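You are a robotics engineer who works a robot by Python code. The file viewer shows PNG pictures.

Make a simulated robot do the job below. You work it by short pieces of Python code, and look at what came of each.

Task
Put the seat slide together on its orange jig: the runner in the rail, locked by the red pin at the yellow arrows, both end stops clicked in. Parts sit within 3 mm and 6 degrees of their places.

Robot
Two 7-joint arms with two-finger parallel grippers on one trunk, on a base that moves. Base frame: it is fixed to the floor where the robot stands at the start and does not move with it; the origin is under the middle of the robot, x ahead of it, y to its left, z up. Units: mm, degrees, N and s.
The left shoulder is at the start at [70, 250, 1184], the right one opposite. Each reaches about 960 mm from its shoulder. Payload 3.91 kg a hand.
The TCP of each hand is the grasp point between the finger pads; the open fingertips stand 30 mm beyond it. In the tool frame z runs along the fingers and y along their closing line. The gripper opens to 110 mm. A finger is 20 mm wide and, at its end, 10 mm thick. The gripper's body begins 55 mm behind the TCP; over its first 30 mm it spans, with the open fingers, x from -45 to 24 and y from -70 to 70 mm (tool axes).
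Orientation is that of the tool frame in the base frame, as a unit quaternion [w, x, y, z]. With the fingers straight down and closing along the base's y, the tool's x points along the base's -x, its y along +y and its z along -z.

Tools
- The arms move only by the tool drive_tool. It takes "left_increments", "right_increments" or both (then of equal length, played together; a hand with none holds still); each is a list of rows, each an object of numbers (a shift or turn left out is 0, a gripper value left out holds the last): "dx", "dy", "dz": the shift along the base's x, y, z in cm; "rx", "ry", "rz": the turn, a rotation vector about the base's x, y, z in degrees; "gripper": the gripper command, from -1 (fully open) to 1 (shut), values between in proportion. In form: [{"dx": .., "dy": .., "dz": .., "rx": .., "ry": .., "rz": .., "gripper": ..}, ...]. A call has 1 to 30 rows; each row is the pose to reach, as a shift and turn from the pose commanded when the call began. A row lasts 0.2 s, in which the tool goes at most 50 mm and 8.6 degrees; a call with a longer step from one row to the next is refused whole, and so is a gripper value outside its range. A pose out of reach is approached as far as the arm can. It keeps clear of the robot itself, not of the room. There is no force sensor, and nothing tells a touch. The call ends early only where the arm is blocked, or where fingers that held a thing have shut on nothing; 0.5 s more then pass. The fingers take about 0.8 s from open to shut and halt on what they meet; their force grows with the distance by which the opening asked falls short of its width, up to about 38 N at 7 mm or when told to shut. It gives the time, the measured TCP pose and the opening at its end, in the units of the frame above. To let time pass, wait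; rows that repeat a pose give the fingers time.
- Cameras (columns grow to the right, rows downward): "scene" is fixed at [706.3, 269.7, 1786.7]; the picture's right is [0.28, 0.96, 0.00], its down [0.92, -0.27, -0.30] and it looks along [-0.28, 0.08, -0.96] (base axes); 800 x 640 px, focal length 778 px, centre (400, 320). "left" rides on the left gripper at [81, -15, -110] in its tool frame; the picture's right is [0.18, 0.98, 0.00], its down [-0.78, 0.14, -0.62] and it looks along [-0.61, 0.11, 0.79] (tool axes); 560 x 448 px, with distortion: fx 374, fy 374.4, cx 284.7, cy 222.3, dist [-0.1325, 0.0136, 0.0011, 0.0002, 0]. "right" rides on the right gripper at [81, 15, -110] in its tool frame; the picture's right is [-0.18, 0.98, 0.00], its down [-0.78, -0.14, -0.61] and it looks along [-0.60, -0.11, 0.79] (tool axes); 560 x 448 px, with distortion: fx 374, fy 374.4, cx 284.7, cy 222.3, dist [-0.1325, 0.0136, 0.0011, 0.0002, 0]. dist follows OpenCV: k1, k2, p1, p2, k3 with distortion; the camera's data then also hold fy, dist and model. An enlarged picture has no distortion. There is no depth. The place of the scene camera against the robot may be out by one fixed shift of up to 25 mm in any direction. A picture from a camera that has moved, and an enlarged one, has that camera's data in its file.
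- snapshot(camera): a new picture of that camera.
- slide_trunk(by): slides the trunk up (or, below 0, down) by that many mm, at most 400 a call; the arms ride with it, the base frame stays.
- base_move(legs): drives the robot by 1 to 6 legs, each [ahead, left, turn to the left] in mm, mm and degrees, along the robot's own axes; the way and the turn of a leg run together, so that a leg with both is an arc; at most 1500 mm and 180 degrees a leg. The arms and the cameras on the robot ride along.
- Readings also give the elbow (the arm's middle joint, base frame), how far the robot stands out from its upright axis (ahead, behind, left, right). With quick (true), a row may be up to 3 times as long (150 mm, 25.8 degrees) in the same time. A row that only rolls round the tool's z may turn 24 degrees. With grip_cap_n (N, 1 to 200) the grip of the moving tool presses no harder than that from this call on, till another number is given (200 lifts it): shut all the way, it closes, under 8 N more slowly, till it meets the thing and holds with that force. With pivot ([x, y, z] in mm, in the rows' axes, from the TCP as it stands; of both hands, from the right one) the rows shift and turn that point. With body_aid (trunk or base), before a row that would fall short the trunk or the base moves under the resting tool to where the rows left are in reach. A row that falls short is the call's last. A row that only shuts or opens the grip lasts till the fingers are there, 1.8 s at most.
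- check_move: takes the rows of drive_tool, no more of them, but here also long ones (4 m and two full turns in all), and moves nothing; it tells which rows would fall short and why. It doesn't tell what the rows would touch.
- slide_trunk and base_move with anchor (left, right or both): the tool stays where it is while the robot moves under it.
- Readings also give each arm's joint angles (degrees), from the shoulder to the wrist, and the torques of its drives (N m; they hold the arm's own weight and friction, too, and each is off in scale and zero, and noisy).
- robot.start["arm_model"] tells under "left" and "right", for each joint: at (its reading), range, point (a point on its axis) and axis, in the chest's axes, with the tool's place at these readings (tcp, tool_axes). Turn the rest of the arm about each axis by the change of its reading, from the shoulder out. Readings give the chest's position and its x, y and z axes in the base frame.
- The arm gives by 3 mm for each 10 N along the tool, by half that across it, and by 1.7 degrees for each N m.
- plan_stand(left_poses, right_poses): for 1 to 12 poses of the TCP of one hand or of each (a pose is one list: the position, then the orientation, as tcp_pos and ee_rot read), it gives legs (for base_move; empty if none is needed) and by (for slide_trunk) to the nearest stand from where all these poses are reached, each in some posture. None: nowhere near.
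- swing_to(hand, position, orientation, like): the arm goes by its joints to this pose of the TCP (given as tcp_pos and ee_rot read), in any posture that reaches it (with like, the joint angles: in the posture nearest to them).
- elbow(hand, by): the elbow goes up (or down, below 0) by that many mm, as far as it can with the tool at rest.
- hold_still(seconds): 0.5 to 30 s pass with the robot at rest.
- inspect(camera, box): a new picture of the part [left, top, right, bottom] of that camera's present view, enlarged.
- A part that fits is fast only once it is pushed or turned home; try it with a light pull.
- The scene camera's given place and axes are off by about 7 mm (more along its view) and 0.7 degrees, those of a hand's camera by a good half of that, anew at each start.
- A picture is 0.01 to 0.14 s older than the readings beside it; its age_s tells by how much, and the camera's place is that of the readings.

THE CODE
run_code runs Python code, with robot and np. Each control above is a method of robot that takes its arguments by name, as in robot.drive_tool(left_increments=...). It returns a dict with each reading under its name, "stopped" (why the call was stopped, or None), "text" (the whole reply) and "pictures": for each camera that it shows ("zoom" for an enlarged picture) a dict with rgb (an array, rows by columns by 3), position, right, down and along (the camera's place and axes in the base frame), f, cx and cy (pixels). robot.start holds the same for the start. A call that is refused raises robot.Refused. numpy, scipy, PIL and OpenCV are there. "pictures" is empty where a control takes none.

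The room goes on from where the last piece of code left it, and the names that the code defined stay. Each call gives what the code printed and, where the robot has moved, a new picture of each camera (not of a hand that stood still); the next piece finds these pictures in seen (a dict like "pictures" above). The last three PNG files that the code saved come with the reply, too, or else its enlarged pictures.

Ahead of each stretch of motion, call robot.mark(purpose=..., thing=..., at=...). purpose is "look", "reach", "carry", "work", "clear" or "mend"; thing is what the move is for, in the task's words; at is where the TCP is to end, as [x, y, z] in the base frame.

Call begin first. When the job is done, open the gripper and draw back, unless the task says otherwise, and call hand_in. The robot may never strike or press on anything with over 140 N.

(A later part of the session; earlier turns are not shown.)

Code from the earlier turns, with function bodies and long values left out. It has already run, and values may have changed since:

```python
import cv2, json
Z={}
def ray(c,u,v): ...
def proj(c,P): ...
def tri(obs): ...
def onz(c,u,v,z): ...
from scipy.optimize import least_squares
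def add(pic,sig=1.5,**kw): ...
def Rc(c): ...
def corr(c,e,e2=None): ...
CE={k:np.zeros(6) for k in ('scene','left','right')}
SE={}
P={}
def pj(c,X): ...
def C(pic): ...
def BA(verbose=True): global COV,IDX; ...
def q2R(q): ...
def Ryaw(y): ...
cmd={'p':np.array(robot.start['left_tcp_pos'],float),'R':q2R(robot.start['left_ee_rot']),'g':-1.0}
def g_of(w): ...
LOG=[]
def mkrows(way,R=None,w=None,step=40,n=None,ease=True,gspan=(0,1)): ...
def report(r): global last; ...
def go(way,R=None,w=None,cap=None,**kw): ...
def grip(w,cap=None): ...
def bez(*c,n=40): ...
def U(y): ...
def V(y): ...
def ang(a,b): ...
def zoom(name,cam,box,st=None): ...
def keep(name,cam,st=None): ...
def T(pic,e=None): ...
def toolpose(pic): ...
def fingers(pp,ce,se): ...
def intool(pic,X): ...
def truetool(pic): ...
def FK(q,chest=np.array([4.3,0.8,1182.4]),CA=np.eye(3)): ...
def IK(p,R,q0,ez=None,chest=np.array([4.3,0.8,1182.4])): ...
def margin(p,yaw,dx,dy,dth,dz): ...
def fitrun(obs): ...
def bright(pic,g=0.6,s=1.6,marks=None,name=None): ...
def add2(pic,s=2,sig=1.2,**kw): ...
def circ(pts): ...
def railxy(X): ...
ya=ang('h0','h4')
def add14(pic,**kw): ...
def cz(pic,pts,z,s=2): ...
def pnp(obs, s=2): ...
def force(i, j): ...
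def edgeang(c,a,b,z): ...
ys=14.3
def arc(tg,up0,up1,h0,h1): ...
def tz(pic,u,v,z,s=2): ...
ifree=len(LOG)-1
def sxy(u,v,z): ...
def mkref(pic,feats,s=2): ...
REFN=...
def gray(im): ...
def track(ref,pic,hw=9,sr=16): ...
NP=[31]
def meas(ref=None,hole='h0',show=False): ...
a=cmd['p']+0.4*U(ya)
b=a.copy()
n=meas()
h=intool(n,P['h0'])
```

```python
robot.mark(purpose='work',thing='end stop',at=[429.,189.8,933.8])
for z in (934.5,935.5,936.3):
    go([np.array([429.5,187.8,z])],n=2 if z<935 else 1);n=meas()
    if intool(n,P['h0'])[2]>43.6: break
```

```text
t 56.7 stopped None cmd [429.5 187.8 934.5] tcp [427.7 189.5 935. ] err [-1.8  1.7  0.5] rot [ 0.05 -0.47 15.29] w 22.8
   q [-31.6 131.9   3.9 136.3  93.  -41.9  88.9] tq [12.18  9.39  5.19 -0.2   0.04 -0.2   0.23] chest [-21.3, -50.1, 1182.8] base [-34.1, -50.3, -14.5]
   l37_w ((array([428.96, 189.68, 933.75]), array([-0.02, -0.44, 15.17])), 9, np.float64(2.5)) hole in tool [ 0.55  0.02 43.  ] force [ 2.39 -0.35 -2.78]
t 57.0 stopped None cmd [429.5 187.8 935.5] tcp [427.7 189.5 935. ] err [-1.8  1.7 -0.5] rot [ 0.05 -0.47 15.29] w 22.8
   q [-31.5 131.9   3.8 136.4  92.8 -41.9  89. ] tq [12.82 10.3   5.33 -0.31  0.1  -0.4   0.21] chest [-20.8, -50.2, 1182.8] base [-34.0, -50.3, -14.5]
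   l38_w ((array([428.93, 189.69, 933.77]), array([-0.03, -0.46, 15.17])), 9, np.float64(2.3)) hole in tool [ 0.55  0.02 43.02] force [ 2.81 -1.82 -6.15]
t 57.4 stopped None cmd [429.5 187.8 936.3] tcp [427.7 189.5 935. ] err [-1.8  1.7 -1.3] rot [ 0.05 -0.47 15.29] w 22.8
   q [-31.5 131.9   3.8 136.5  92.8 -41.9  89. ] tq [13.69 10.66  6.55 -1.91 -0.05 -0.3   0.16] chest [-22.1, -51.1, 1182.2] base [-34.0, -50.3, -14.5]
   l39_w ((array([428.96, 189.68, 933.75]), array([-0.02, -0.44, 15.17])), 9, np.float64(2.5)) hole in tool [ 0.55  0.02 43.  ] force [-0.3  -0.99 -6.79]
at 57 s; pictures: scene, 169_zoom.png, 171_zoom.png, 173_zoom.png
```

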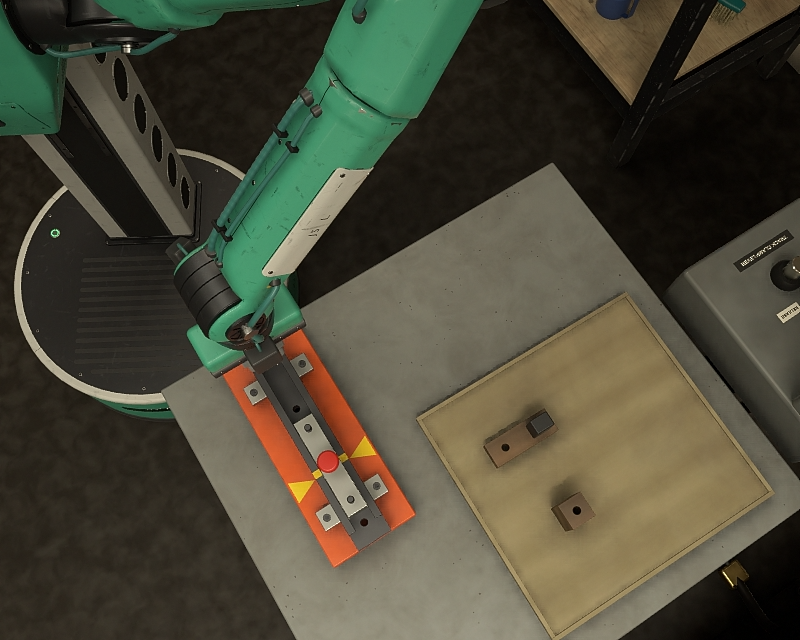

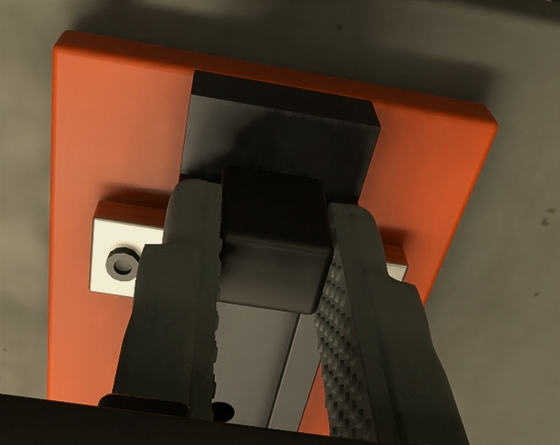

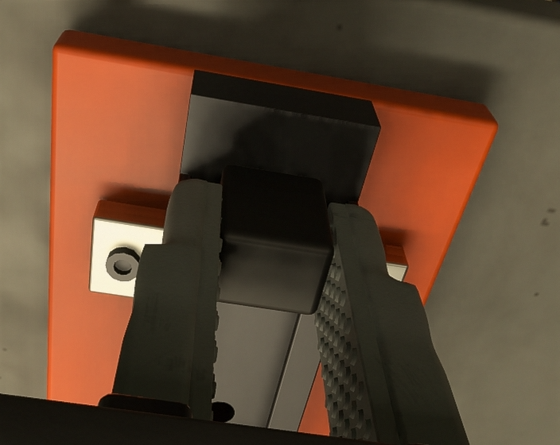

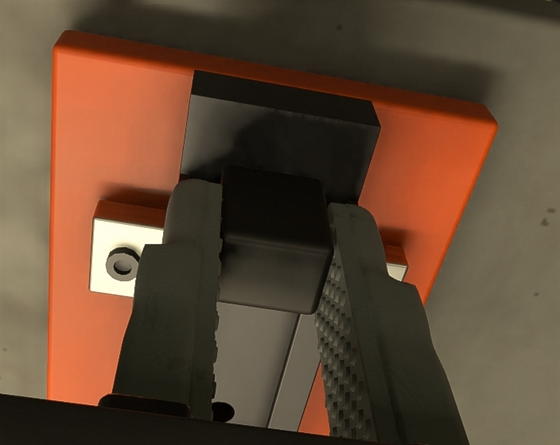

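```python
zoom('l39_b','left',[245,70,365,170],'left39');bright('l39_b',s=2,g=0.6)
def shift(pa,pb,u,v,hw=14,sr=14,s=2,hh=None):
    hh=hh or hw
    A=gray(Z[pa]['rgb']);B=gray(Z[pb]['rgb']);u=round(u/s);v=round(v/s)
    t=cv2.getRectSubPix(A,(2*hw+1,2*hh+1),(float(u),float(v)));w=cv2.getRectSubPix(B,(2*(hw+sr)+1,2*(hh+sr)+1),(float(u),float(v)))
    m=cv2.matchTemplate(cv2.resize(w,None,fx=8,fy=8,interpolation=cv2.INTER_CUBIC),cv2.resize(t,None,fx=8,fy=8,interpolation=cv2.INTER_CUBIC),cv2.TM_CCOEFF_NORMED)
    _,mx,_,loc=cv2.minMaxLoc(m);return np.array([u+loc[0]/8-sr,v+loc[1]/8-sr]),mx
RB=mkref('l30_b',[(177,297,890.74),(1013.5,442,890.74),(193,189,874.6),(970,326,874.6)])
for p in ('l25_b','l26_b','l27_b','l29_b','l30_b','l31_b','l39_b'):
    tr=track(RB,p,hw=12,sr=30);uv,mx=shift('l30_b',p,730,685,hw=20,sr=18)
    zt=44.7 if p<'l30' else 42.2
    print(p,tr,'stop corner - hole (tool)',(onz(T(p),*uv,zt)-intool(p,P['h0'])),round(mx,2))
RP=mkref('l16_c',[(336,506,874.7),(136,376,874.7),(129,559,874.7),(889,508,874.7),(827,674,874.7),(182,726,884.5),(175,851,884.5),(343,567,902.8),(683,622,902.8)])
for p in ('l16_c','l17_c','l18_c','l19_c','l20_c'):
    tr=track(RP,p,hw=7);uv,mx=shift('l16_c',p,520,660,hw=36,hh=22,sr=12);uv2,m2=shift('l16_c',p,616,305,hw=30,sr=12)
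    dz={'l16_c':34.6,'l17_c':34.6,'l18_c':34.6,'l19_c':31.4,'l20_c':31.4}[p]
    print(p,tr,'pin',railxy(onz(C(p),*uv,tr[0][0][2]-dz+6))[:2],round(mx,2),'runner',railxy(onz(C(p),*uv2,930))[:2],round(m2,2))
```

```text
l25_b ((array([429.33, 189.74, 936.22]), array([ 0.2 , -0.17, 15.15])), 4, np.float64(0.7)) stop corner - hole (tool) [ 7.4  10.4  -0.78] 0.95
l26_b ((array([429.12, 189.64, 936.06]), array([ 0.05, -0.6 , 15.16])), 4, np.float64(1.2)) stop corner - hole (tool) [ 7.27 10.42 -0.61] 0.95
l27_b ((array([428.41, 189.48, 939.21]), array([-0.  , -0.58, 15.17])), 4, np.float64(1.9)) stop corner - hole (tool) [ 8.52 10.15 -3.77] 0.85
l29_b ((array([429.03, 189.97, 937.06]), array([ 0.04, -0.1 , 15.17])), 4, np.float64(1.2)) stop corner - hole (tool) [ 7.65 10.79 -1.62] 0.94
l30_b ((array([428.91, 189.53, 933.74]), array([ 0.02, -0.66, 15.17])), 4, np.float64(0.9)) stop corner - hole (tool) [ 7.32 10.44 -0.79] 1.0
l31_b ((array([429.03, 189.81, 936.11]), array([ 0.03, -0.13, 15.17])), 4, np.float64(1.6)) stop corner - hole (tool) [ 7.96 10.38 -3.17] 0.88
l39_b ((array([428.97, 189.69, 933.81]), array([-0.05, -0.44, 15.18])), 4, np.float64(1.1)) stop corner - hole (tool) [ 7.36 10.43 -0.87] 0.96
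l16_c ((array([575.68, 230.2 , 954.97]), array([-0.17, -0.08, 15.22])), 9, np.float64(1.2)) pin [-7.64 -0.45] 1.0 runner [-46.5    0.47] 1.0
l17_c ((array([575.48, 229.88, 954.87]), array([-0.11, -0.36, 15.23])), 9, np.float64(5.7)) pin [-7.79 -0.68] 0.97 runner [-46.49   0.46] 0.98
l18_c ((array([575.76, 229.62, 958.14]), array([-0.21, -0.18, 15.19])), 9, np.float64(3.1)) pin [-7.85 -1.28] 0.79 runner [-46.53   0.26] 0.96
l19_c ((array([575.48, 229.94, 951.39]), array([-0.01, -0.35, 15.21])), 9, np.float64(5.5)) pin [-7.84 -0.35] 0.92 runner [-46.44   0.15] 0.95
l20_c ((array([575.19, 230.26, 954.51]), array([-0.22, -0.17, 15.21])), 9, np.float64(3.3)) pin [-8.69 -0.75] 0.86 runner [-46.55   0.23] 0.98
at 57 s; pictures: l39_b.png
```

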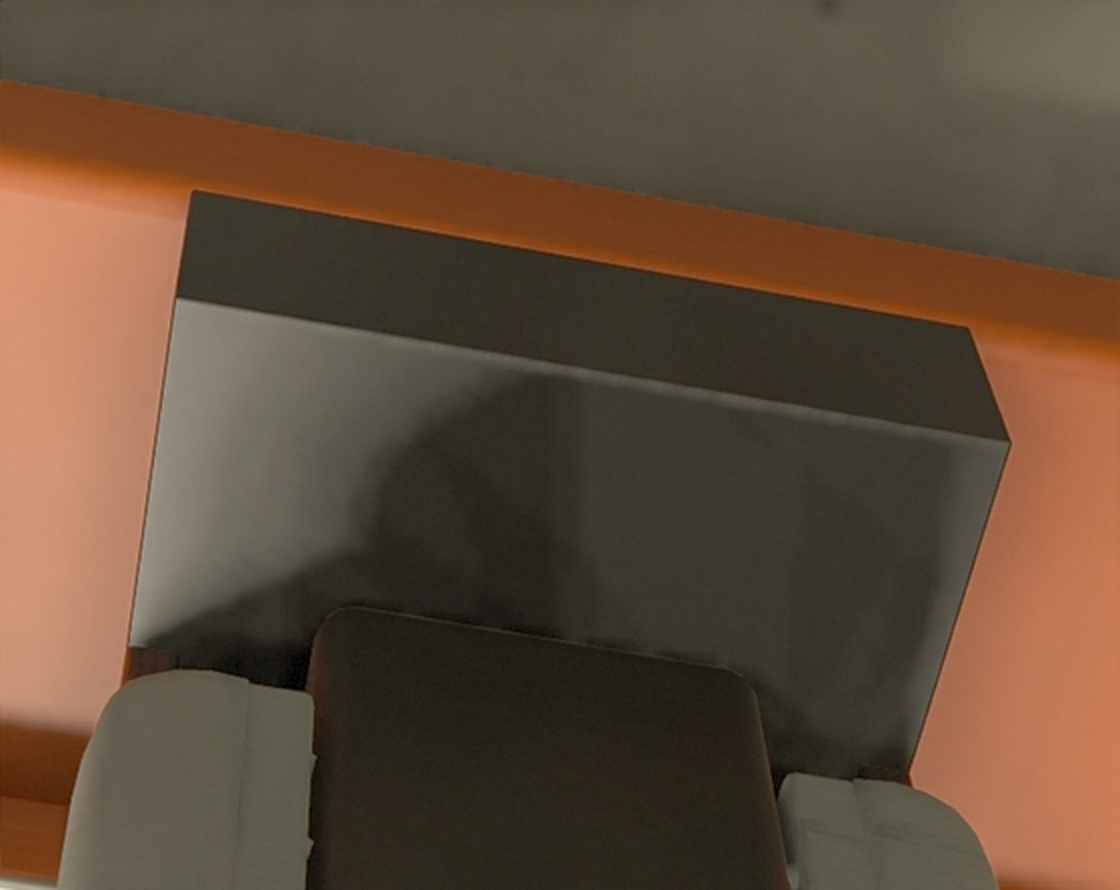

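```python
def redmask(pic):
    im=Z[pic]['rgb'].astype(np.float32)+2; im=cv2.resize(im,None,fx=4,fy=4,interpolation=cv2.INTER_CUBIC)
    return im[...,0]/(im[...,1]+im[...,2])*2
def neckfit(pic,z,c0):
    ra=redmask(pic);c=C(pic);pts=[]
    for a in np.arange(-70,71,5):
        d=-U(ya+a);rs=np.arange(6.5,11.5,0.03);X=c0+rs[:,None]*d;X[:,2]=z
        uv=(pj(c,X)+.5)*4-.5;val=cv2.remap(ra,uv[:,0].astype(np.float32)[None],uv[:,1].astype(np.float32)[None],cv2.INTER_LINEAR)[0]
        g=np.convolve(np.log(val),np.r_[-np.ones(8),np.ones(8)],'same');g[:10]=0;g[-10:]=0;pts.append(X[np.argmax(g)])
    pts=np.array(pts)[:,:2]
    s=least_squares(lambda x:np.linalg.norm(pts-x,axis=1)-8.85,c0[:2],loss='soft_l1',f_scale=0.1)
    return railxy(np.r_[s.x,z])[:2],np.round(np.median(np.abs(s.fun)),2)
for p,z in (('l16_a',920.5),('l16_c',920.5),('l17_a',920.5),('l17_c',920.5),('l18_c',923.7),('l19_c',920.5),('l20_c',923.6)): print(p,neckfit(p,z,P['h3'].copy()))
for p,cs in (('l16_c',((519,103),(768,153))),('l17_c',((522,106),(771,156))),('l19_c',((518,113),(774,163)))):
    print(p,'runner centre',np.mean([railxy(onz(C(p),u/2-.25,v/2-.25,920.5)) for u,v in cs],0)[:2]+[59.6,0])
```

```text
l16_a (array([0.66, 0.29]), np.float64(0.26))
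l16_c (array([0.64, 0.21]), np.float64(0.23))
l17_a (array([ 0.42, -0.  ]), np.float64(0.2))
l17_c (array([0.56, 0.06]), np.float64(0.22))
l18_c (array([0.31, 0.09]), np.float64(0.13))
l19_c (array([0.33, 0.18]), np.float64(0.2))
l20_c (array([-0.39,  0.5 ]), np.float64(0.07))
l16_c runner centre [0.1  0.66]
l17_c runner centre [0.13 0.71]
l19_c runner centre [0.18 0.47]
at 57 s; pictures: none, as the robot has not moved
```

```python
robot.mark(purpose='clear',thing='end stop',at=[440.,193.,950.])
tg=np.array([429.2,188.2,933.6]);d=(tg-cmd['p'])/10
r=robot.drive_tool(left_increments=[dict(dx=d[0],dy=d[1],dz=d[2]),dict(dx=d[0],dy=d[1],dz=d[2],gripper=g_of(42))]);cmd['p']=tg;cmd['g']=g_of(42);report(r)
meas(show=True)
tg=P['h3']+0.4*V(ya);tg[2]=953.5
way=bez(cmd['p']+10*U(ya)+[0,0,28],tg-50*U(ya)+[0,0,12],tg)
robot.mark(purpose='mend',thing='red pin',at=tg.tolist())
r=go(way,step=36);ifree=len(LOG)-1
zoom('l41_c','left',[210,0,410,215],'left41');bright('l41_c',s=2,g=0.7)
print(track(RP,'l41_c',hw=7));nk=neckfit('l41_c',920.5,P['h3'].copy());print(nk)
X=P['h3']+nk[0][0]*U(ya)+nk[0][1]*V(ya);X[2]=920.5;print(intool('l41_c',X))
NP[0]=41
```

```text
t 58.1 stopped None cmd [429.2 188.2 933.6] tcp [427.3 190.3 934.2] err [-1.9  2.1  0.6] rot [ 0.05 -0.47 15.29] w 41.7
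   q [-31.7 131.9   3.9 136.4  92.7 -41.9  89.1] tq [ 9.76  9.77  4.47 -0.86 -0.01 -0.08  0.16] chest [-22.6, -49.8, 1182.6] base [-34.1, -50.2, -14.5]
   l40_w ((array([427.98, 189.51, 933.74]), array([-0.01, -0.5 , 15.13])), 6, np.float64(1.9)) hole in tool [-0.39 -0.07 43.  ] force [0.57 0.17 5.26]
t 59.8 stopped None cmd [575.14 229.87 953.5 ] tcp [574.5 230.9 953.1] err [-0.64  1.03 -0.4 ] rot [-0.13 -0.1  15.4 ] w 41.7
   q [-38.6 128.8  12.6 110.9 111.2 -51.4  61.2] tq [16.17 10.22  7.07 -3.04 -0.15  0.03  0.14] chest [-21.1, -50.9, 1182.7] base [-34.0, -50.3, -14.5]
((array([573.97, 230.36, 951.44]), array([-0.05, -0.1 , 15.29])), 6, np.float64(2.5))
(array([-0.62,  0.4 ]), np.float64(0.24))
[-0.32 -0.75 30.94]
at 60 s; pictures: scene, left, l40_w.png, l41_c.png
```

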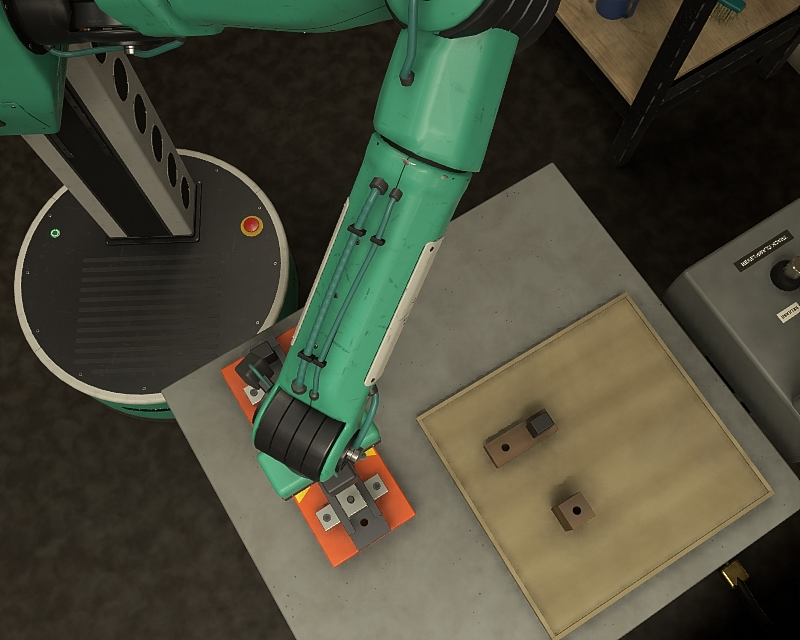

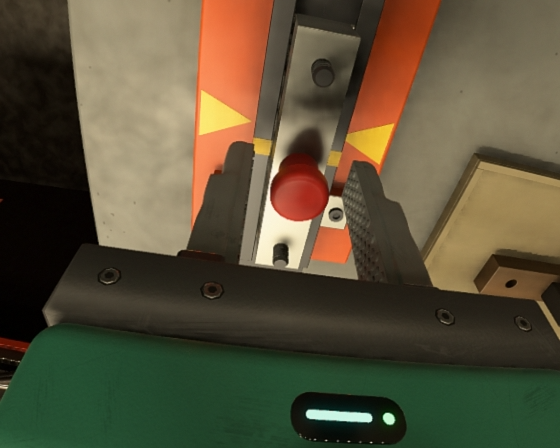

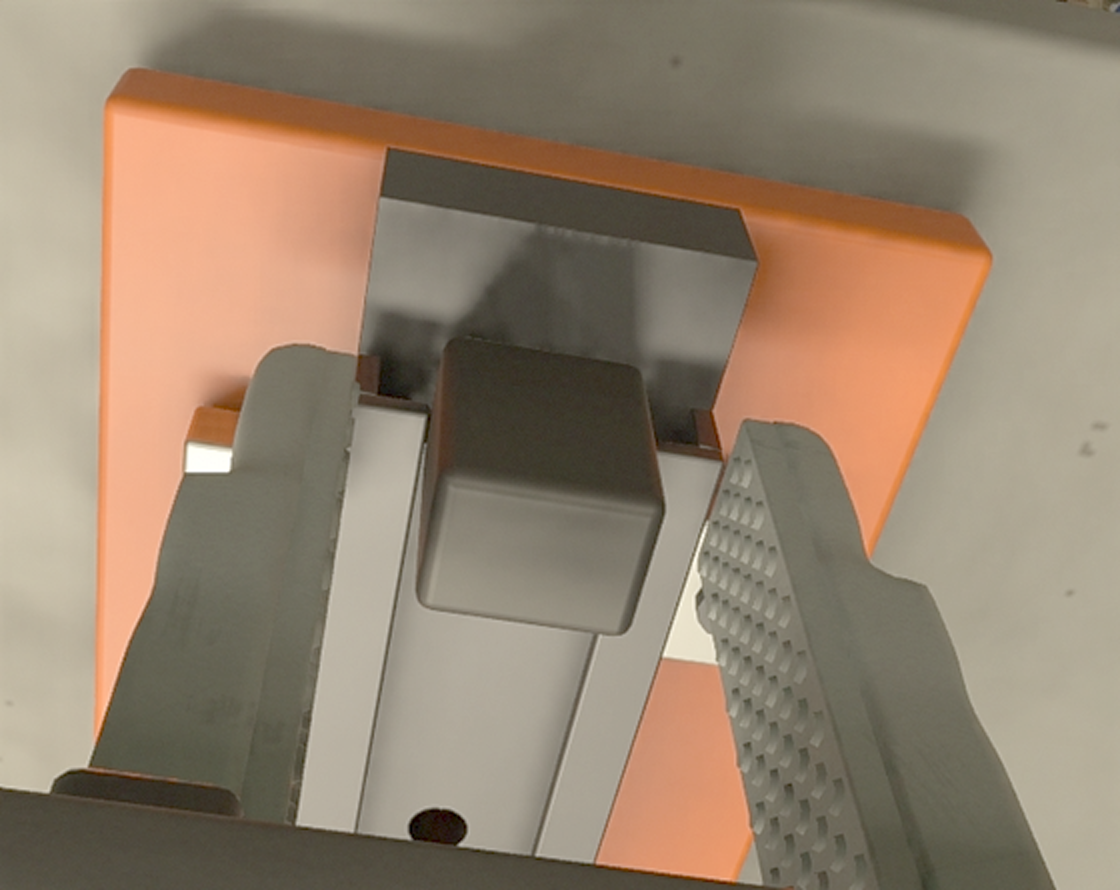

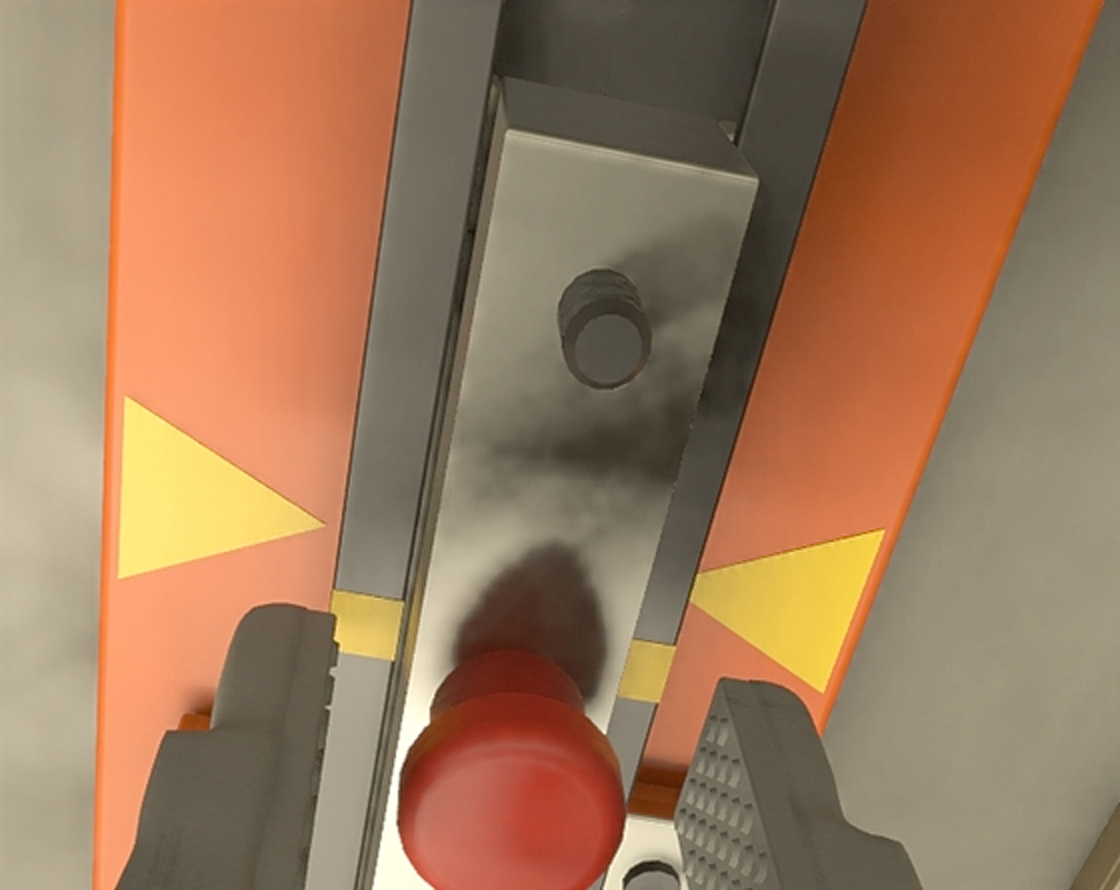

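```python
def measp(show=False):
    NP[0]+=1;n='l%d_c'%NP[0];zoom(n,'left',[210,0,410,215],'left%d'%NP[0]);tr=track(RP,n,hw=7)
    print('  ',n,tr,'h3 in tool',intool(n,P['h3']),'neck',neckfit(n,920.5,P['h3'].copy()),'force',force(ifree,-1))
    if show: bright(n,s=2,g=0.7)
    return tr[0][0]
tg=cmd['p']+0.4*U(ya)-0.6*V(ya)+[0,0,2.0]
robot.mark(purpose='mend',thing='red pin',at=tg.tolist())
d=(tg-cmd['p'])/10
r=robot.drive_tool(left_increments=[dict(dx=d[0],dy=d[1],dz=d[2],gripper=g_of(30)),dict(dx=d[0],dy=d[1],dz=d[2],gripper=1.0)])
cmd['p']=tg;cmd['g']=1.0;report(r)
seat=measp(True)
```

```text
t 60.4 stopped None cmd [575.68 229.4  955.5 ] tcp [574.6 229.9 953.8] err [-1.08  0.5  -1.7 ] rot [-0.11  0.02 15.4 ] w 22.0
   q [-38.7 128.8  12.9 110.6 111.5 -51.7  60.9] tq [16.19 10.44  7.08 -2.52 -0.18  0.09  0.14] chest [-21.3, -50.9, 1182.7] base [-34.0, -50.3, -14.5]
   l42_c ((array([575.36, 229.88, 952.97]), array([-0.12,  0.01, 15.27])), 9, np.float64(5.6)) h3 in tool [ 0.2  -0.22 62.24] neck (array([-0.08,  0.68]), np.float64(0.22)) force [ 0.81  0.46 -0.36]
at 60 s; pictures: scene, left, l42_c.png
```

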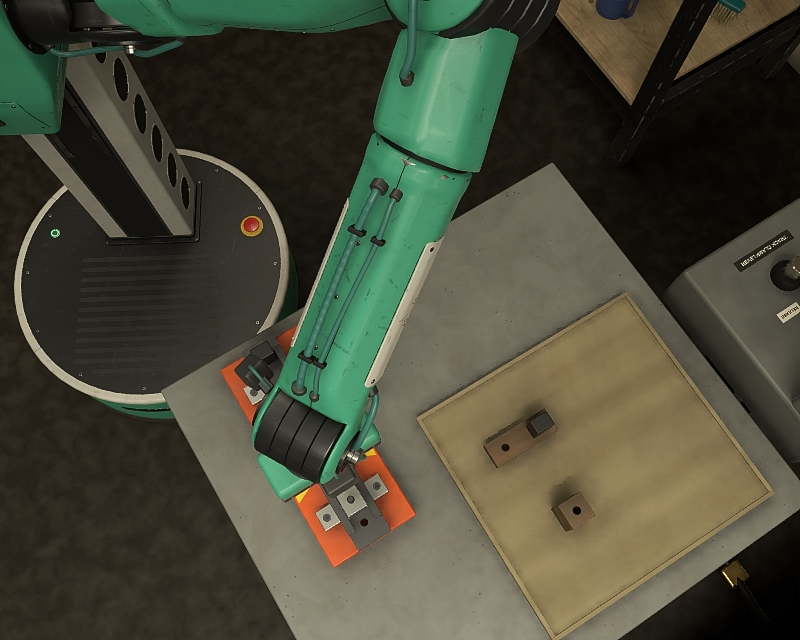

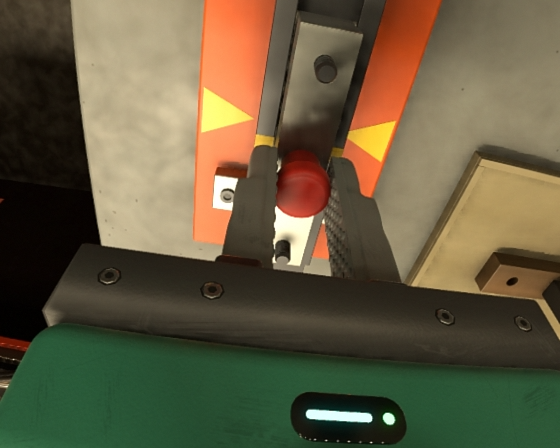

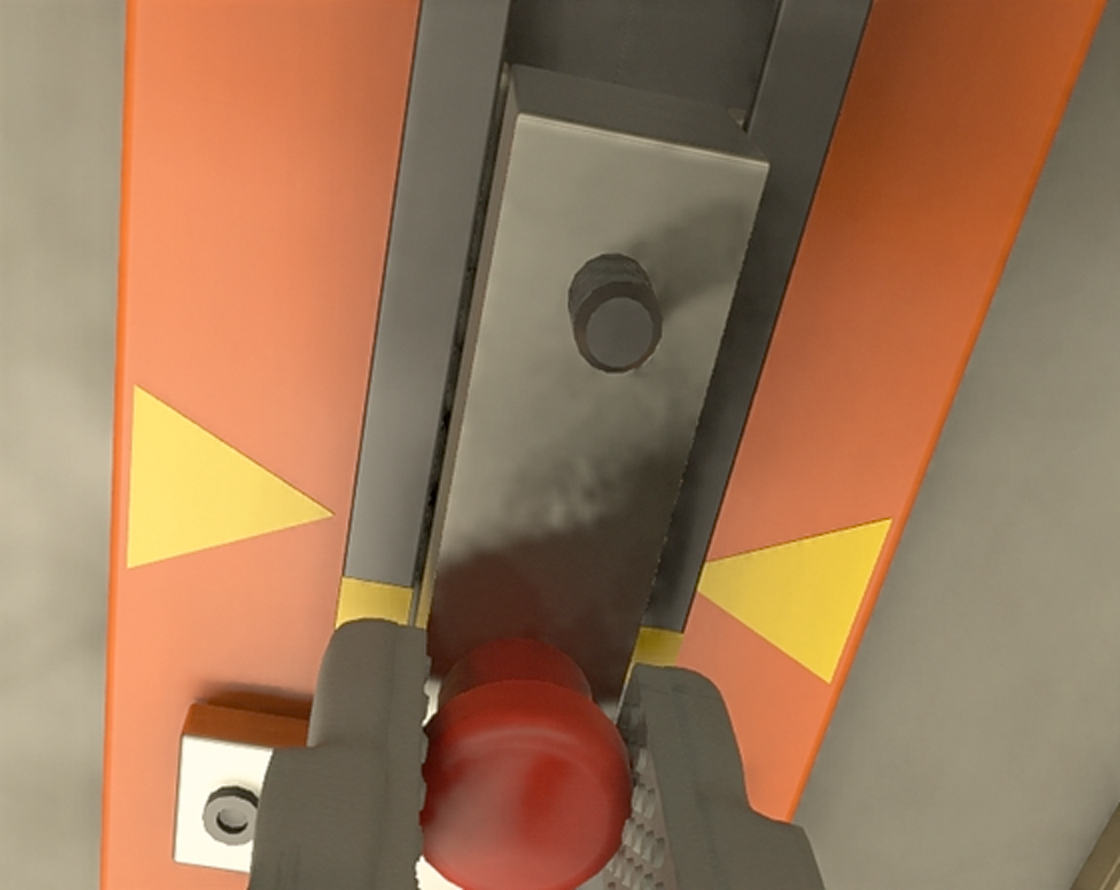

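```python
p0=cmd['p'].copy()
robot.mark(purpose='work',thing='red pin',at=[p0[0],p0[1],953.])
zs=[965,975,975,967,960,954,950]
r=robot.drive_tool(left_increments=[dict(dz=(z-p0[2])/10) for z in zs]);cmd['p'][2]=zs[-1];report(r)
seat=measp(True)
if abs(seat[2]-953)<1:
    for z in (954.3,955.6,956.6):
        tg=cmd['p'].copy();tg[2]=z;go([tg],n=2 if z<955 else 1);p=measp()
        if p[2]>seat[2]+0.4 or force(ifree,-1)[2]<-3.5: break
```

```text
t 62.1 stopped None cmd [575.68 229.4  950.  ] tcp [574.7 229.2 953.1] err [-0.98 -0.2   3.1 ] rot [-0.13 -0.1  15.4 ] w 21.6
   q [-38.7 129.3  12.3 110.6 111.8 -51.1  60.7] tq [12.77 10.11  6.09 -3.19  0.04  0.11  0.08] chest [-23.5, -50.6, 1182.4] base [-34.1, -50.2, -14.5]
   l43_c ((array([574.56, 229.94, 952.76]), array([-0.17, -0.1 , 15.23])), 9, np.float64(5.1)) h3 in tool [-0.43 -0.42 62.03] neck (array([-1.05, -0.28]), np.float64(0.57)) force [-2.78  1.54  8.6 ]
t 62.9 stopped None cmd [575.68 229.4  954.3 ] tcp [574.6 230.7 954.5] err [-1.08  1.3   0.2 ] rot [-0.34  0.05 15.29] w 21.6
   q [-38.2 128.9  12.3 110.7 112.1 -51.4  60.4] tq [15.95 11.39  6.56 -3.21 -0.44 -0.33  0.21] chest [-22.6, -51.1, 1182.3] base [-34.0, -50.3, -14.5]
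   l44_c ((array([575.12, 230.42, 953.97]), array([-0.39, -0.01, 15.26])), 9, np.float64(5.4)) h3 in tool [ 0.13 -0.5  63.25] neck (array([0.13, 0.49]), np.float64(0.37)) force [ 0.28 -1.13 -0.47]
at 63 s; pictures: scene, l43_c.png
```

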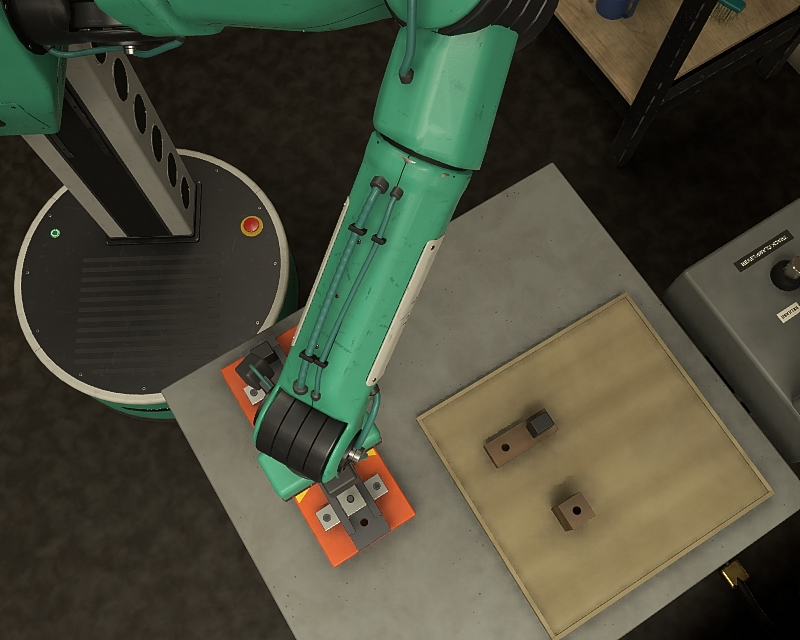

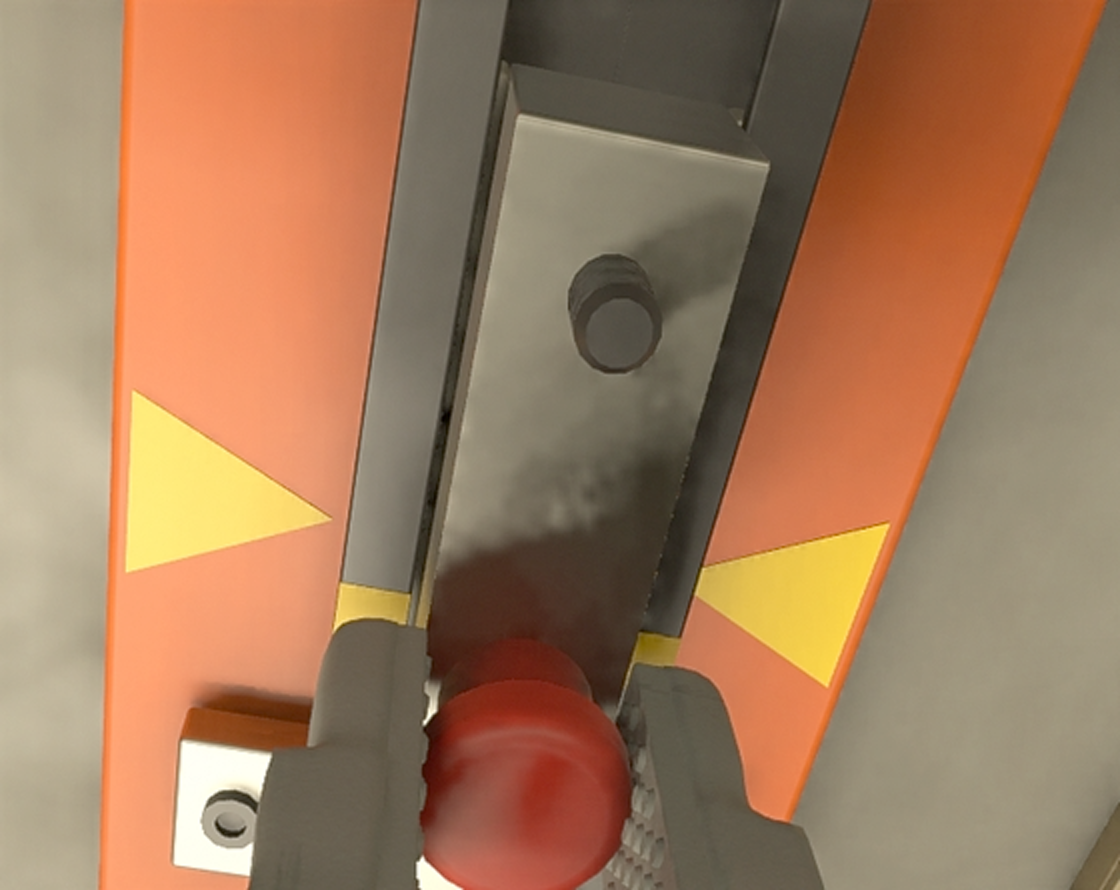

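```python
tg=cmd['p'].copy();tg[2]=951.3
robot.mark(purpose='work',thing='red pin',at=[tg[0],tg[1],952.8])
r=go([tg],n=1);measp()
robot.mark(purpose='clear',thing='red pin',at=(cmd['p']+[0,0,35]).tolist())
r=grip(40);measp(True)
tg=P['sB'].copy();tg[2]=927.3
way=arc(tg,18,22,40,55)
rows,_,_=mkrows(way,Ryaw(ys),step=36);ck=robot.check_move(left_increments=rows)['text'];print(ck,len(rows))
if ck.startswith('every'):
    robot.mark(purpose='reach',thing='end stop',at=tg.tolist())
    r=go(way,Ryaw(ys),step=36)
    zoom('l50_a','left',[160,90,400,260],'left50');bright('l50_a',s=2,g=0.6)
    zoom('s50','scene',[200,310,440,580]);bright('s50',s=1.4,g=0.8)
    print(toolpose('l50_a'))
```

```text
t 63.4 stopped None cmd [575.68 229.4  951.3 ] tcp [575.  231.  953.6] err [-0.68  1.6   2.3 ] rot [-0.34  0.05 15.29] w 21.6
   q [-38.5 129.   12.3 110.6 111.9 -51.2  60.5] tq [15.35  9.74  5.51 -2.94 -0.45 -0.25  0.21] chest [-22.3, -49.7, 1183.1] base [-34.0, -50.3, -14.5]
   l45_c ((array([574.73, 230.23, 952.77]), array([-0.32,  0.06, 15.24])), 9, np.float64(4.4)) h3 in tool [-0.37 -0.51 62.04] neck (array([-0.59,  0.37]), np.float64(0.16)) force [ 0.81 -2.38  1.33]
t 64.2 stopped None cmd [575.68 229.4  951.3 ] tcp [574.3 231.9 951.6] err [-1.38  2.5   0.3 ] rot [ 0.1  -0.13 15.29] w 39.6
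   q [-38.6 129.3  12.2 110.7 111.6 -51.1  60.9] tq [16.28 11.26  7.12 -2.88 -0.15 -0.02  0.15] chest [-21.8, -49.2, 1183.0] base [-34.0, -50.2, -14.5]
   l46_c ((array([575.01, 231.06, 951.29]), array([ 0.12, -0.1 , 15.23])), 6, np.float64(1.8)) h3 in tool [ 0.29 -1.7  60.55] neck (array([-0.56,  0.49]), np.float64(0.16)) force [ 0.43  0.24 -0.85]
every row is in reach 13
t 67.3 stopped None cmd [599.7  472.62 927.3 ] tcp [599.1 474.5 925.1] err [-0.6   1.88 -2.2 ] rot [-0.11  0.01 14.25] w 39.6
   q [-25.2 106.7  -1.8  88.5 107.8 -63.3  26.7] tq [10.77 20.11  8.99 -2.98 -0.02 -0.1   0.16] chest [-22.1, -50.1, 1183.7] base [-34.0, -50.2, -14.5]
(array([599.05, 474.78, 926.27]), array([-0.18,  0.13, 14.25]))
at 67 s; pictures: scene, left, l46_c.png, l50_a.png, s50.png
```

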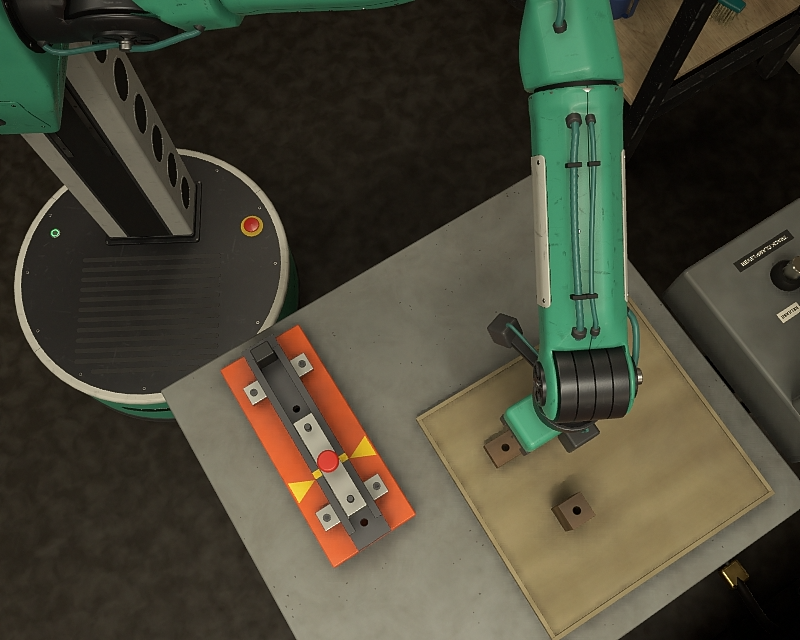

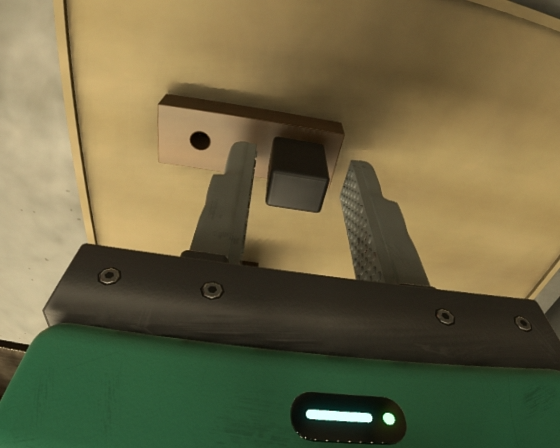

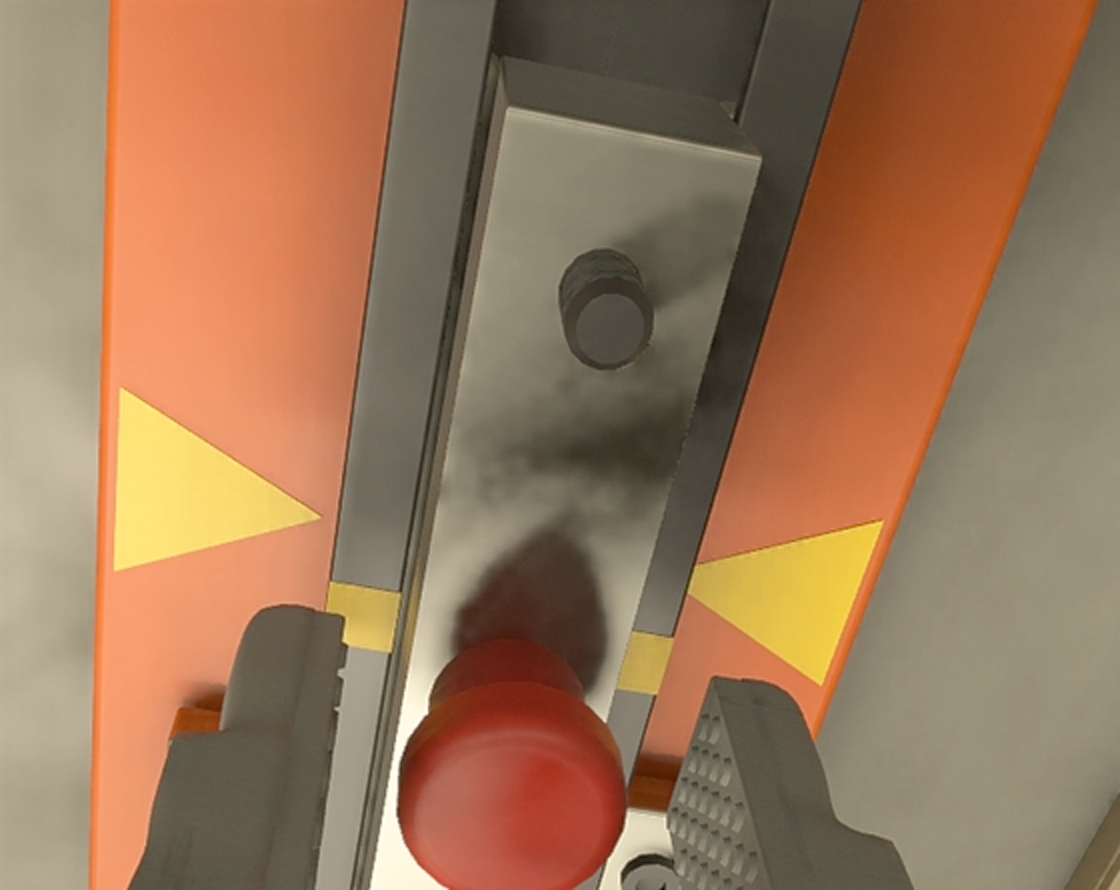

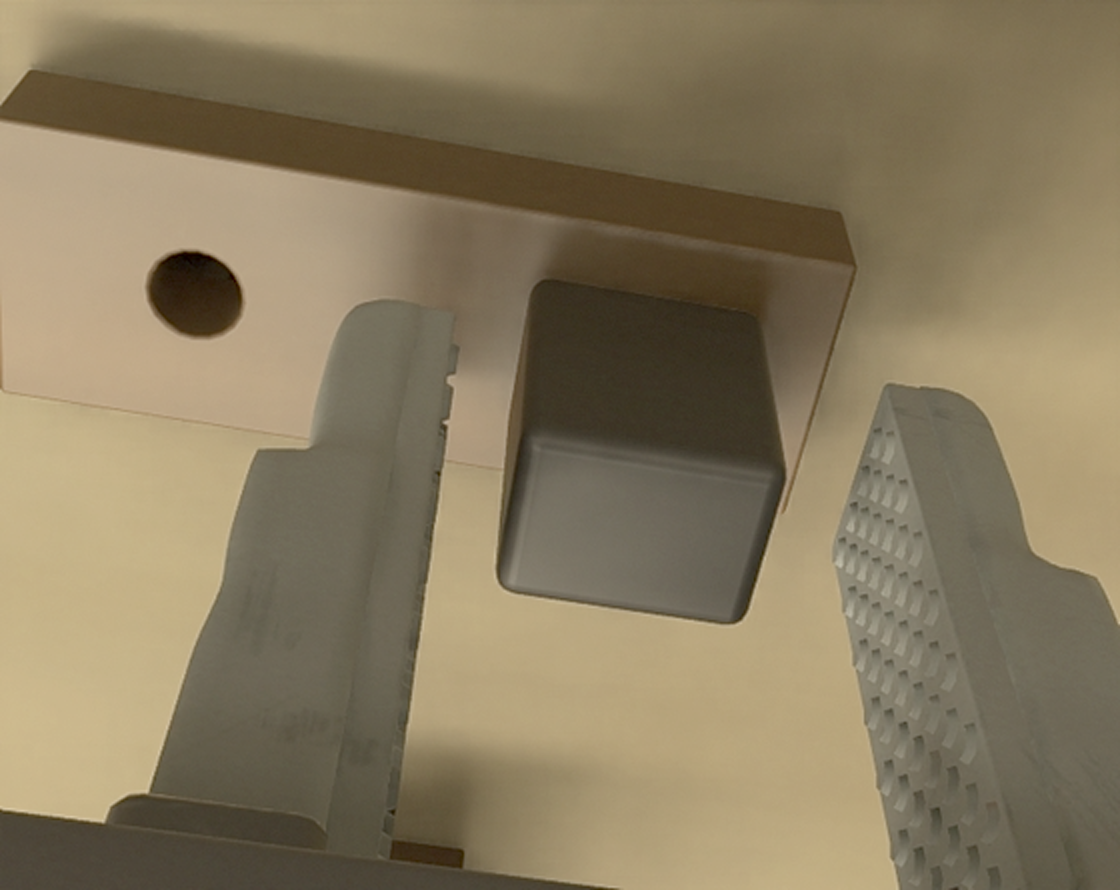

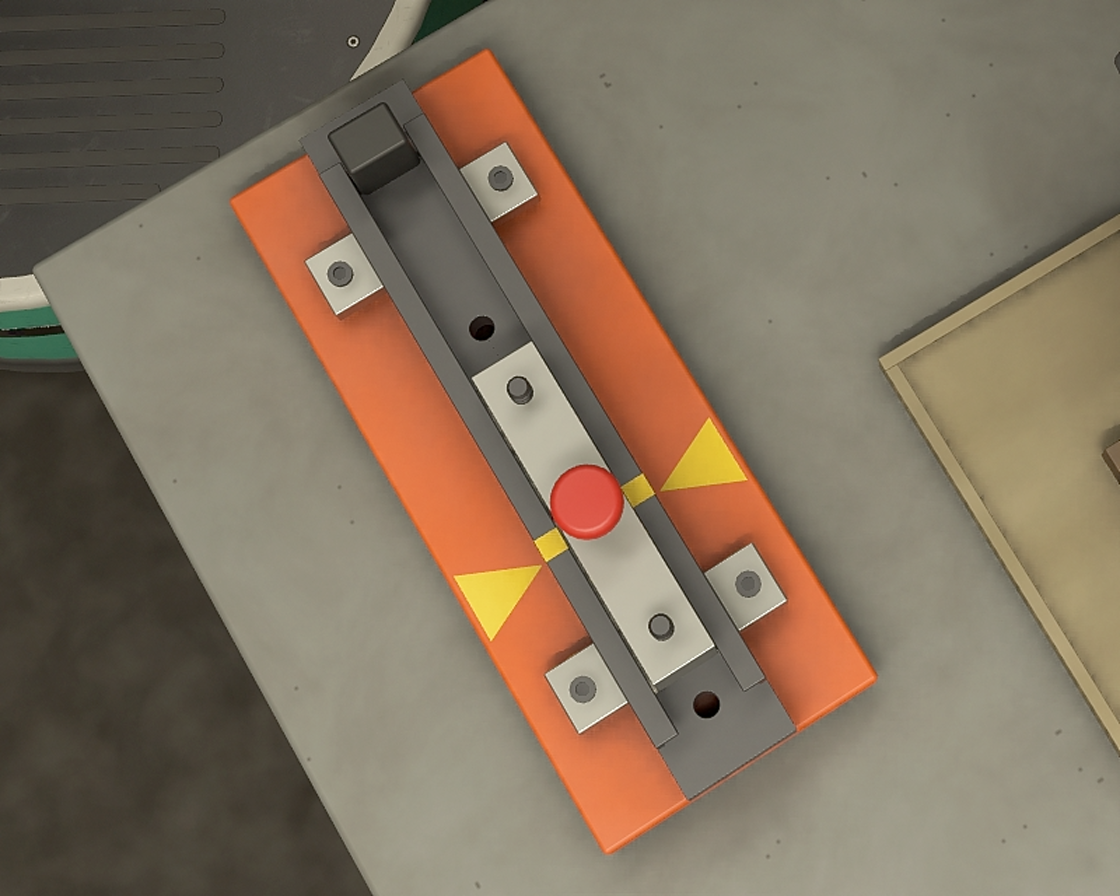

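```python
P['hA']=onz(C('s23'),258.3,391,881.08)
print(pnp([('l50_a','b_nl',857,265),('l50_a','bb_nl',841,211),('l50_a','bb_nr',30,69),('l50_a','hA',195.5,294.5),('l50_a','b_fr',2,391),('l50_a','b_fl',786,513)]))
s=intool('l50_a',P['sB']);print(s)
tg=cmd['p']-s[0]*U(ys)+0.9*s[1]*V(ys)+[0,0,0.8]
robot.mark(purpose='reach',thing='end stop',at=tg.tolist())
d=(tg-cmd['p'])/10
r=robot.drive_tool(left_increments=[dict(dx=d[0],dy=d[1],dz=d[2],gripper=g_of(30)),dict(dx=d[0],dy=d[1],dz=d[2],gripper=1.0)])
cmd['p']=tg;cmd['g']=1.0;report(r)
zoom('l51_a','left',[160,90,400,260],'left51');bright('l51_a',s=2,g=0.6)
if 20<r['left_width']<26:
    tg=P['h4']+[0.6,-1.0,0];tg[2]=972
    way=arc(tg,20,6,50,35)
    rows,_,_=mkrows(way+[tg-[0,0,42]],Ryaw(ya),step=36);ck=robot.check_move(left_increments=rows)['text'];print(ck,len(rows))
    print(np.array([[x['dx'],x['dy'],x['dz']] for x in mkrows(way,Ryaw(ya),step=36)[0]])*10+cmd['p'])
```

```text
((array([599.58, 474.49, 924.76]), array([-0.19,  0.15, 14.24])), np.float64(6.21))
[ 0.31 -1.81 11.54]
t 68.4 stopped None cmd [599.8  470.96 928.1 ] tcp [599.6 471.9 926.9] err [-0.2   0.94 -1.2 ] rot [-0.21  0.14 14.25] w 22.7
   q [-25.4 106.9  -1.5  88.6 107.9 -63.4  26.9] tq [11.19 20.07  9.09 -3.12 -0.06 -0.1   0.11] chest [-21.9, -50.0, 1183.7] base [-34.0, -50.3, -14.5]
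every row is in reach 13
[[ 599.8   470.96  944.44]
 [ 600.12  469.36  962.85]
 [ 602.66  456.86  980.55]
 [ 607.51  432.92  991.12]
 [ 613.45  403.66  997.51]
 [ 619.91  371.83 1001.69]
 [ 626.4   339.84 1004.26]
 [ 632.47  309.92 1005.18]
 [ 637.79  283.74 1004.13]
 [ 642.13  262.31  999.83]
 [ 644.83  249.01  988.15]
 [ 645.15  247.45  972.  ]]
at 68 s; pictures: scene, left, l51_a.png
```

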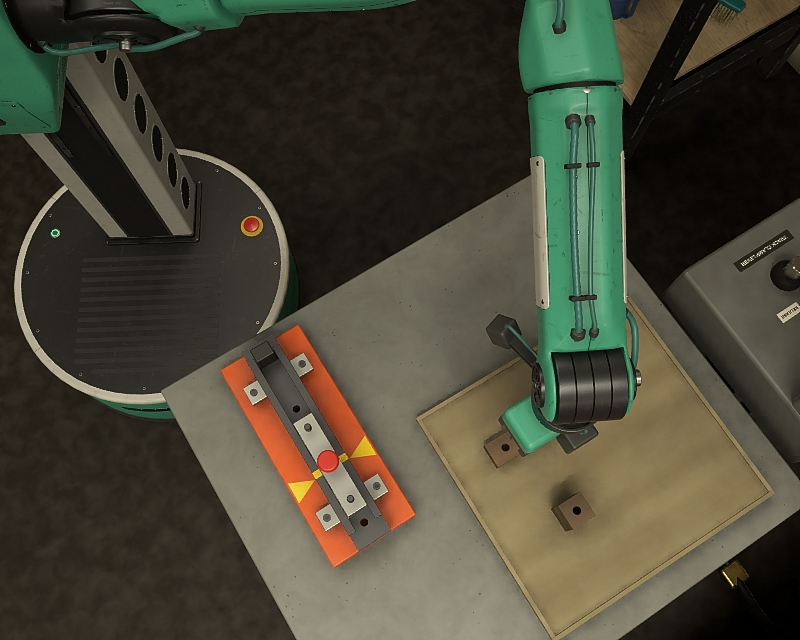

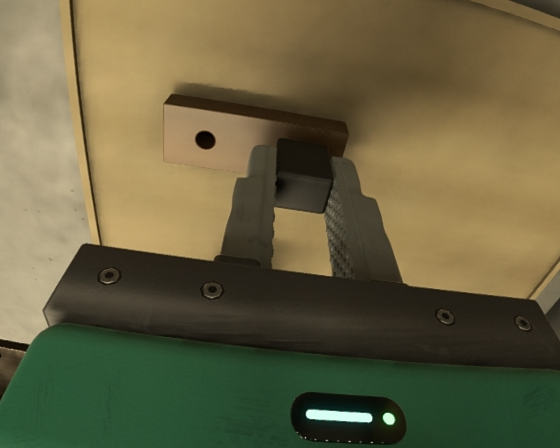

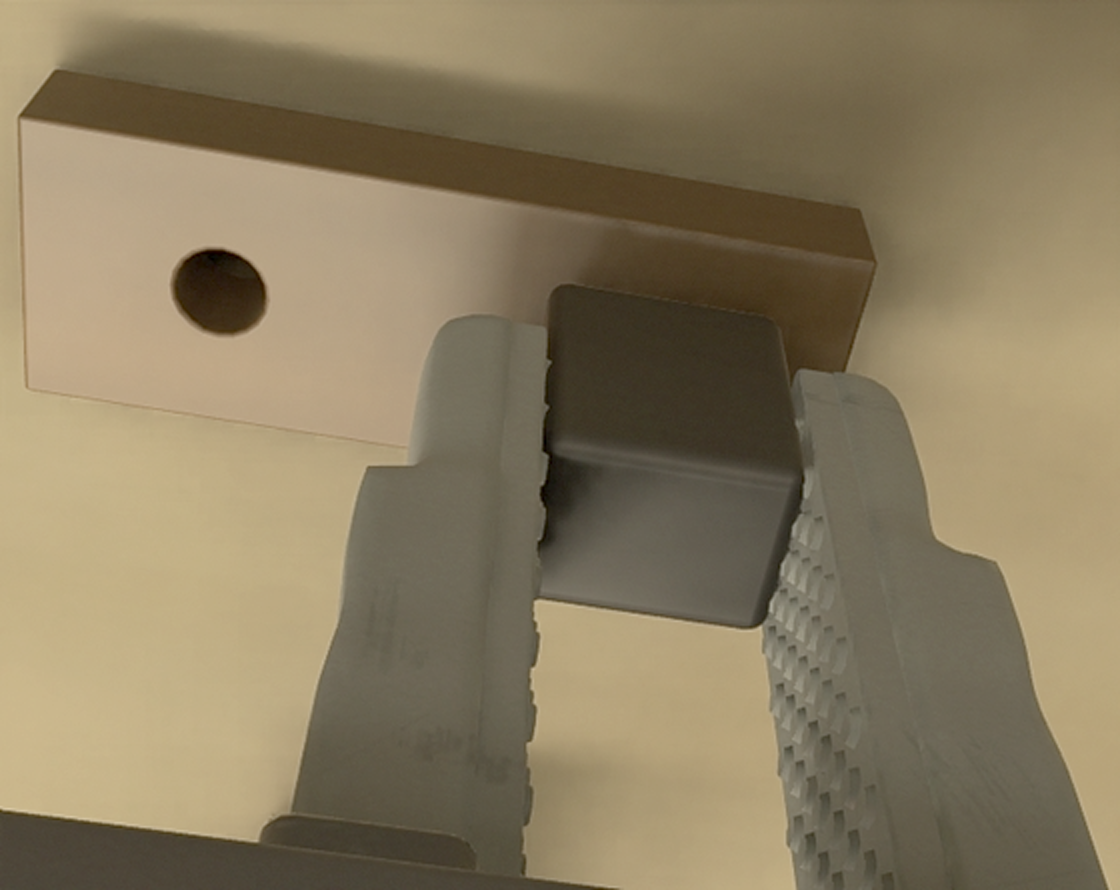

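```python
print(pnp([('l51_a','b_nl',877,262),('l51_a','bb_nl',861,210),('l51_a','bb_nr',55,69),('l51_a','b_nr',18,116),('l51_a','hA',220,292),('l51_a','b_fr',26,388)]))
print(intool('l51_a',P['b_nl']))
robot.mark(purpose='carry',thing='end stop',at=[644.5,248.5,934.])
r=go(way,Ryaw(ya),step=36)
zoom('l52_w','left',[180,60,430,280],'left52');bright('l52_w',s=2,g=0.6)
zoom('l52_b','left',[245,70,365,170],'left52');bright('l52_b',s=2,g=0.6)
zoom('l52_c','left',[190,0,440,200],'left52');bright('l52_c',s=2,g=0.6,marks=[pj(C('l52_c'),P[n]) for n in ('h4','bolt_fl','bolt_fr','arr_r','arr_rf','arr_lf','lip_fl_out','lip_fr_out','rail_fl','rail_fr')])
print(toolpose('l52_w'))
```

```text
((array([600.31, 472.44, 925.96]), array([-0.21,  0.33, 14.26])), np.float64(4.03))
[14.89 20.27 44.83]
t 71.2 stopped None cmd [645.15 247.45 972.  ] tcp [642.4 248.7 972.7] err [-2.75  1.25  0.7 ] rot [-0.23  0.03 15.17] w 22.7
   q [-43.6 130.6  17.3  97.2 119.1 -56.2  49.8] tq [18.51  9.79  6.91 -4.   -0.15  0.07  0.18] chest [-22.0, -50.6, 1183.2] base [-34.0, -50.3, -14.5]
(array([642.79, 248.16, 971.6 ]), array([-0.36,  0.  , 15.07]))
at 71 s; pictures: scene, left, l52_w.png, l52_b.png, l52_c.png
```

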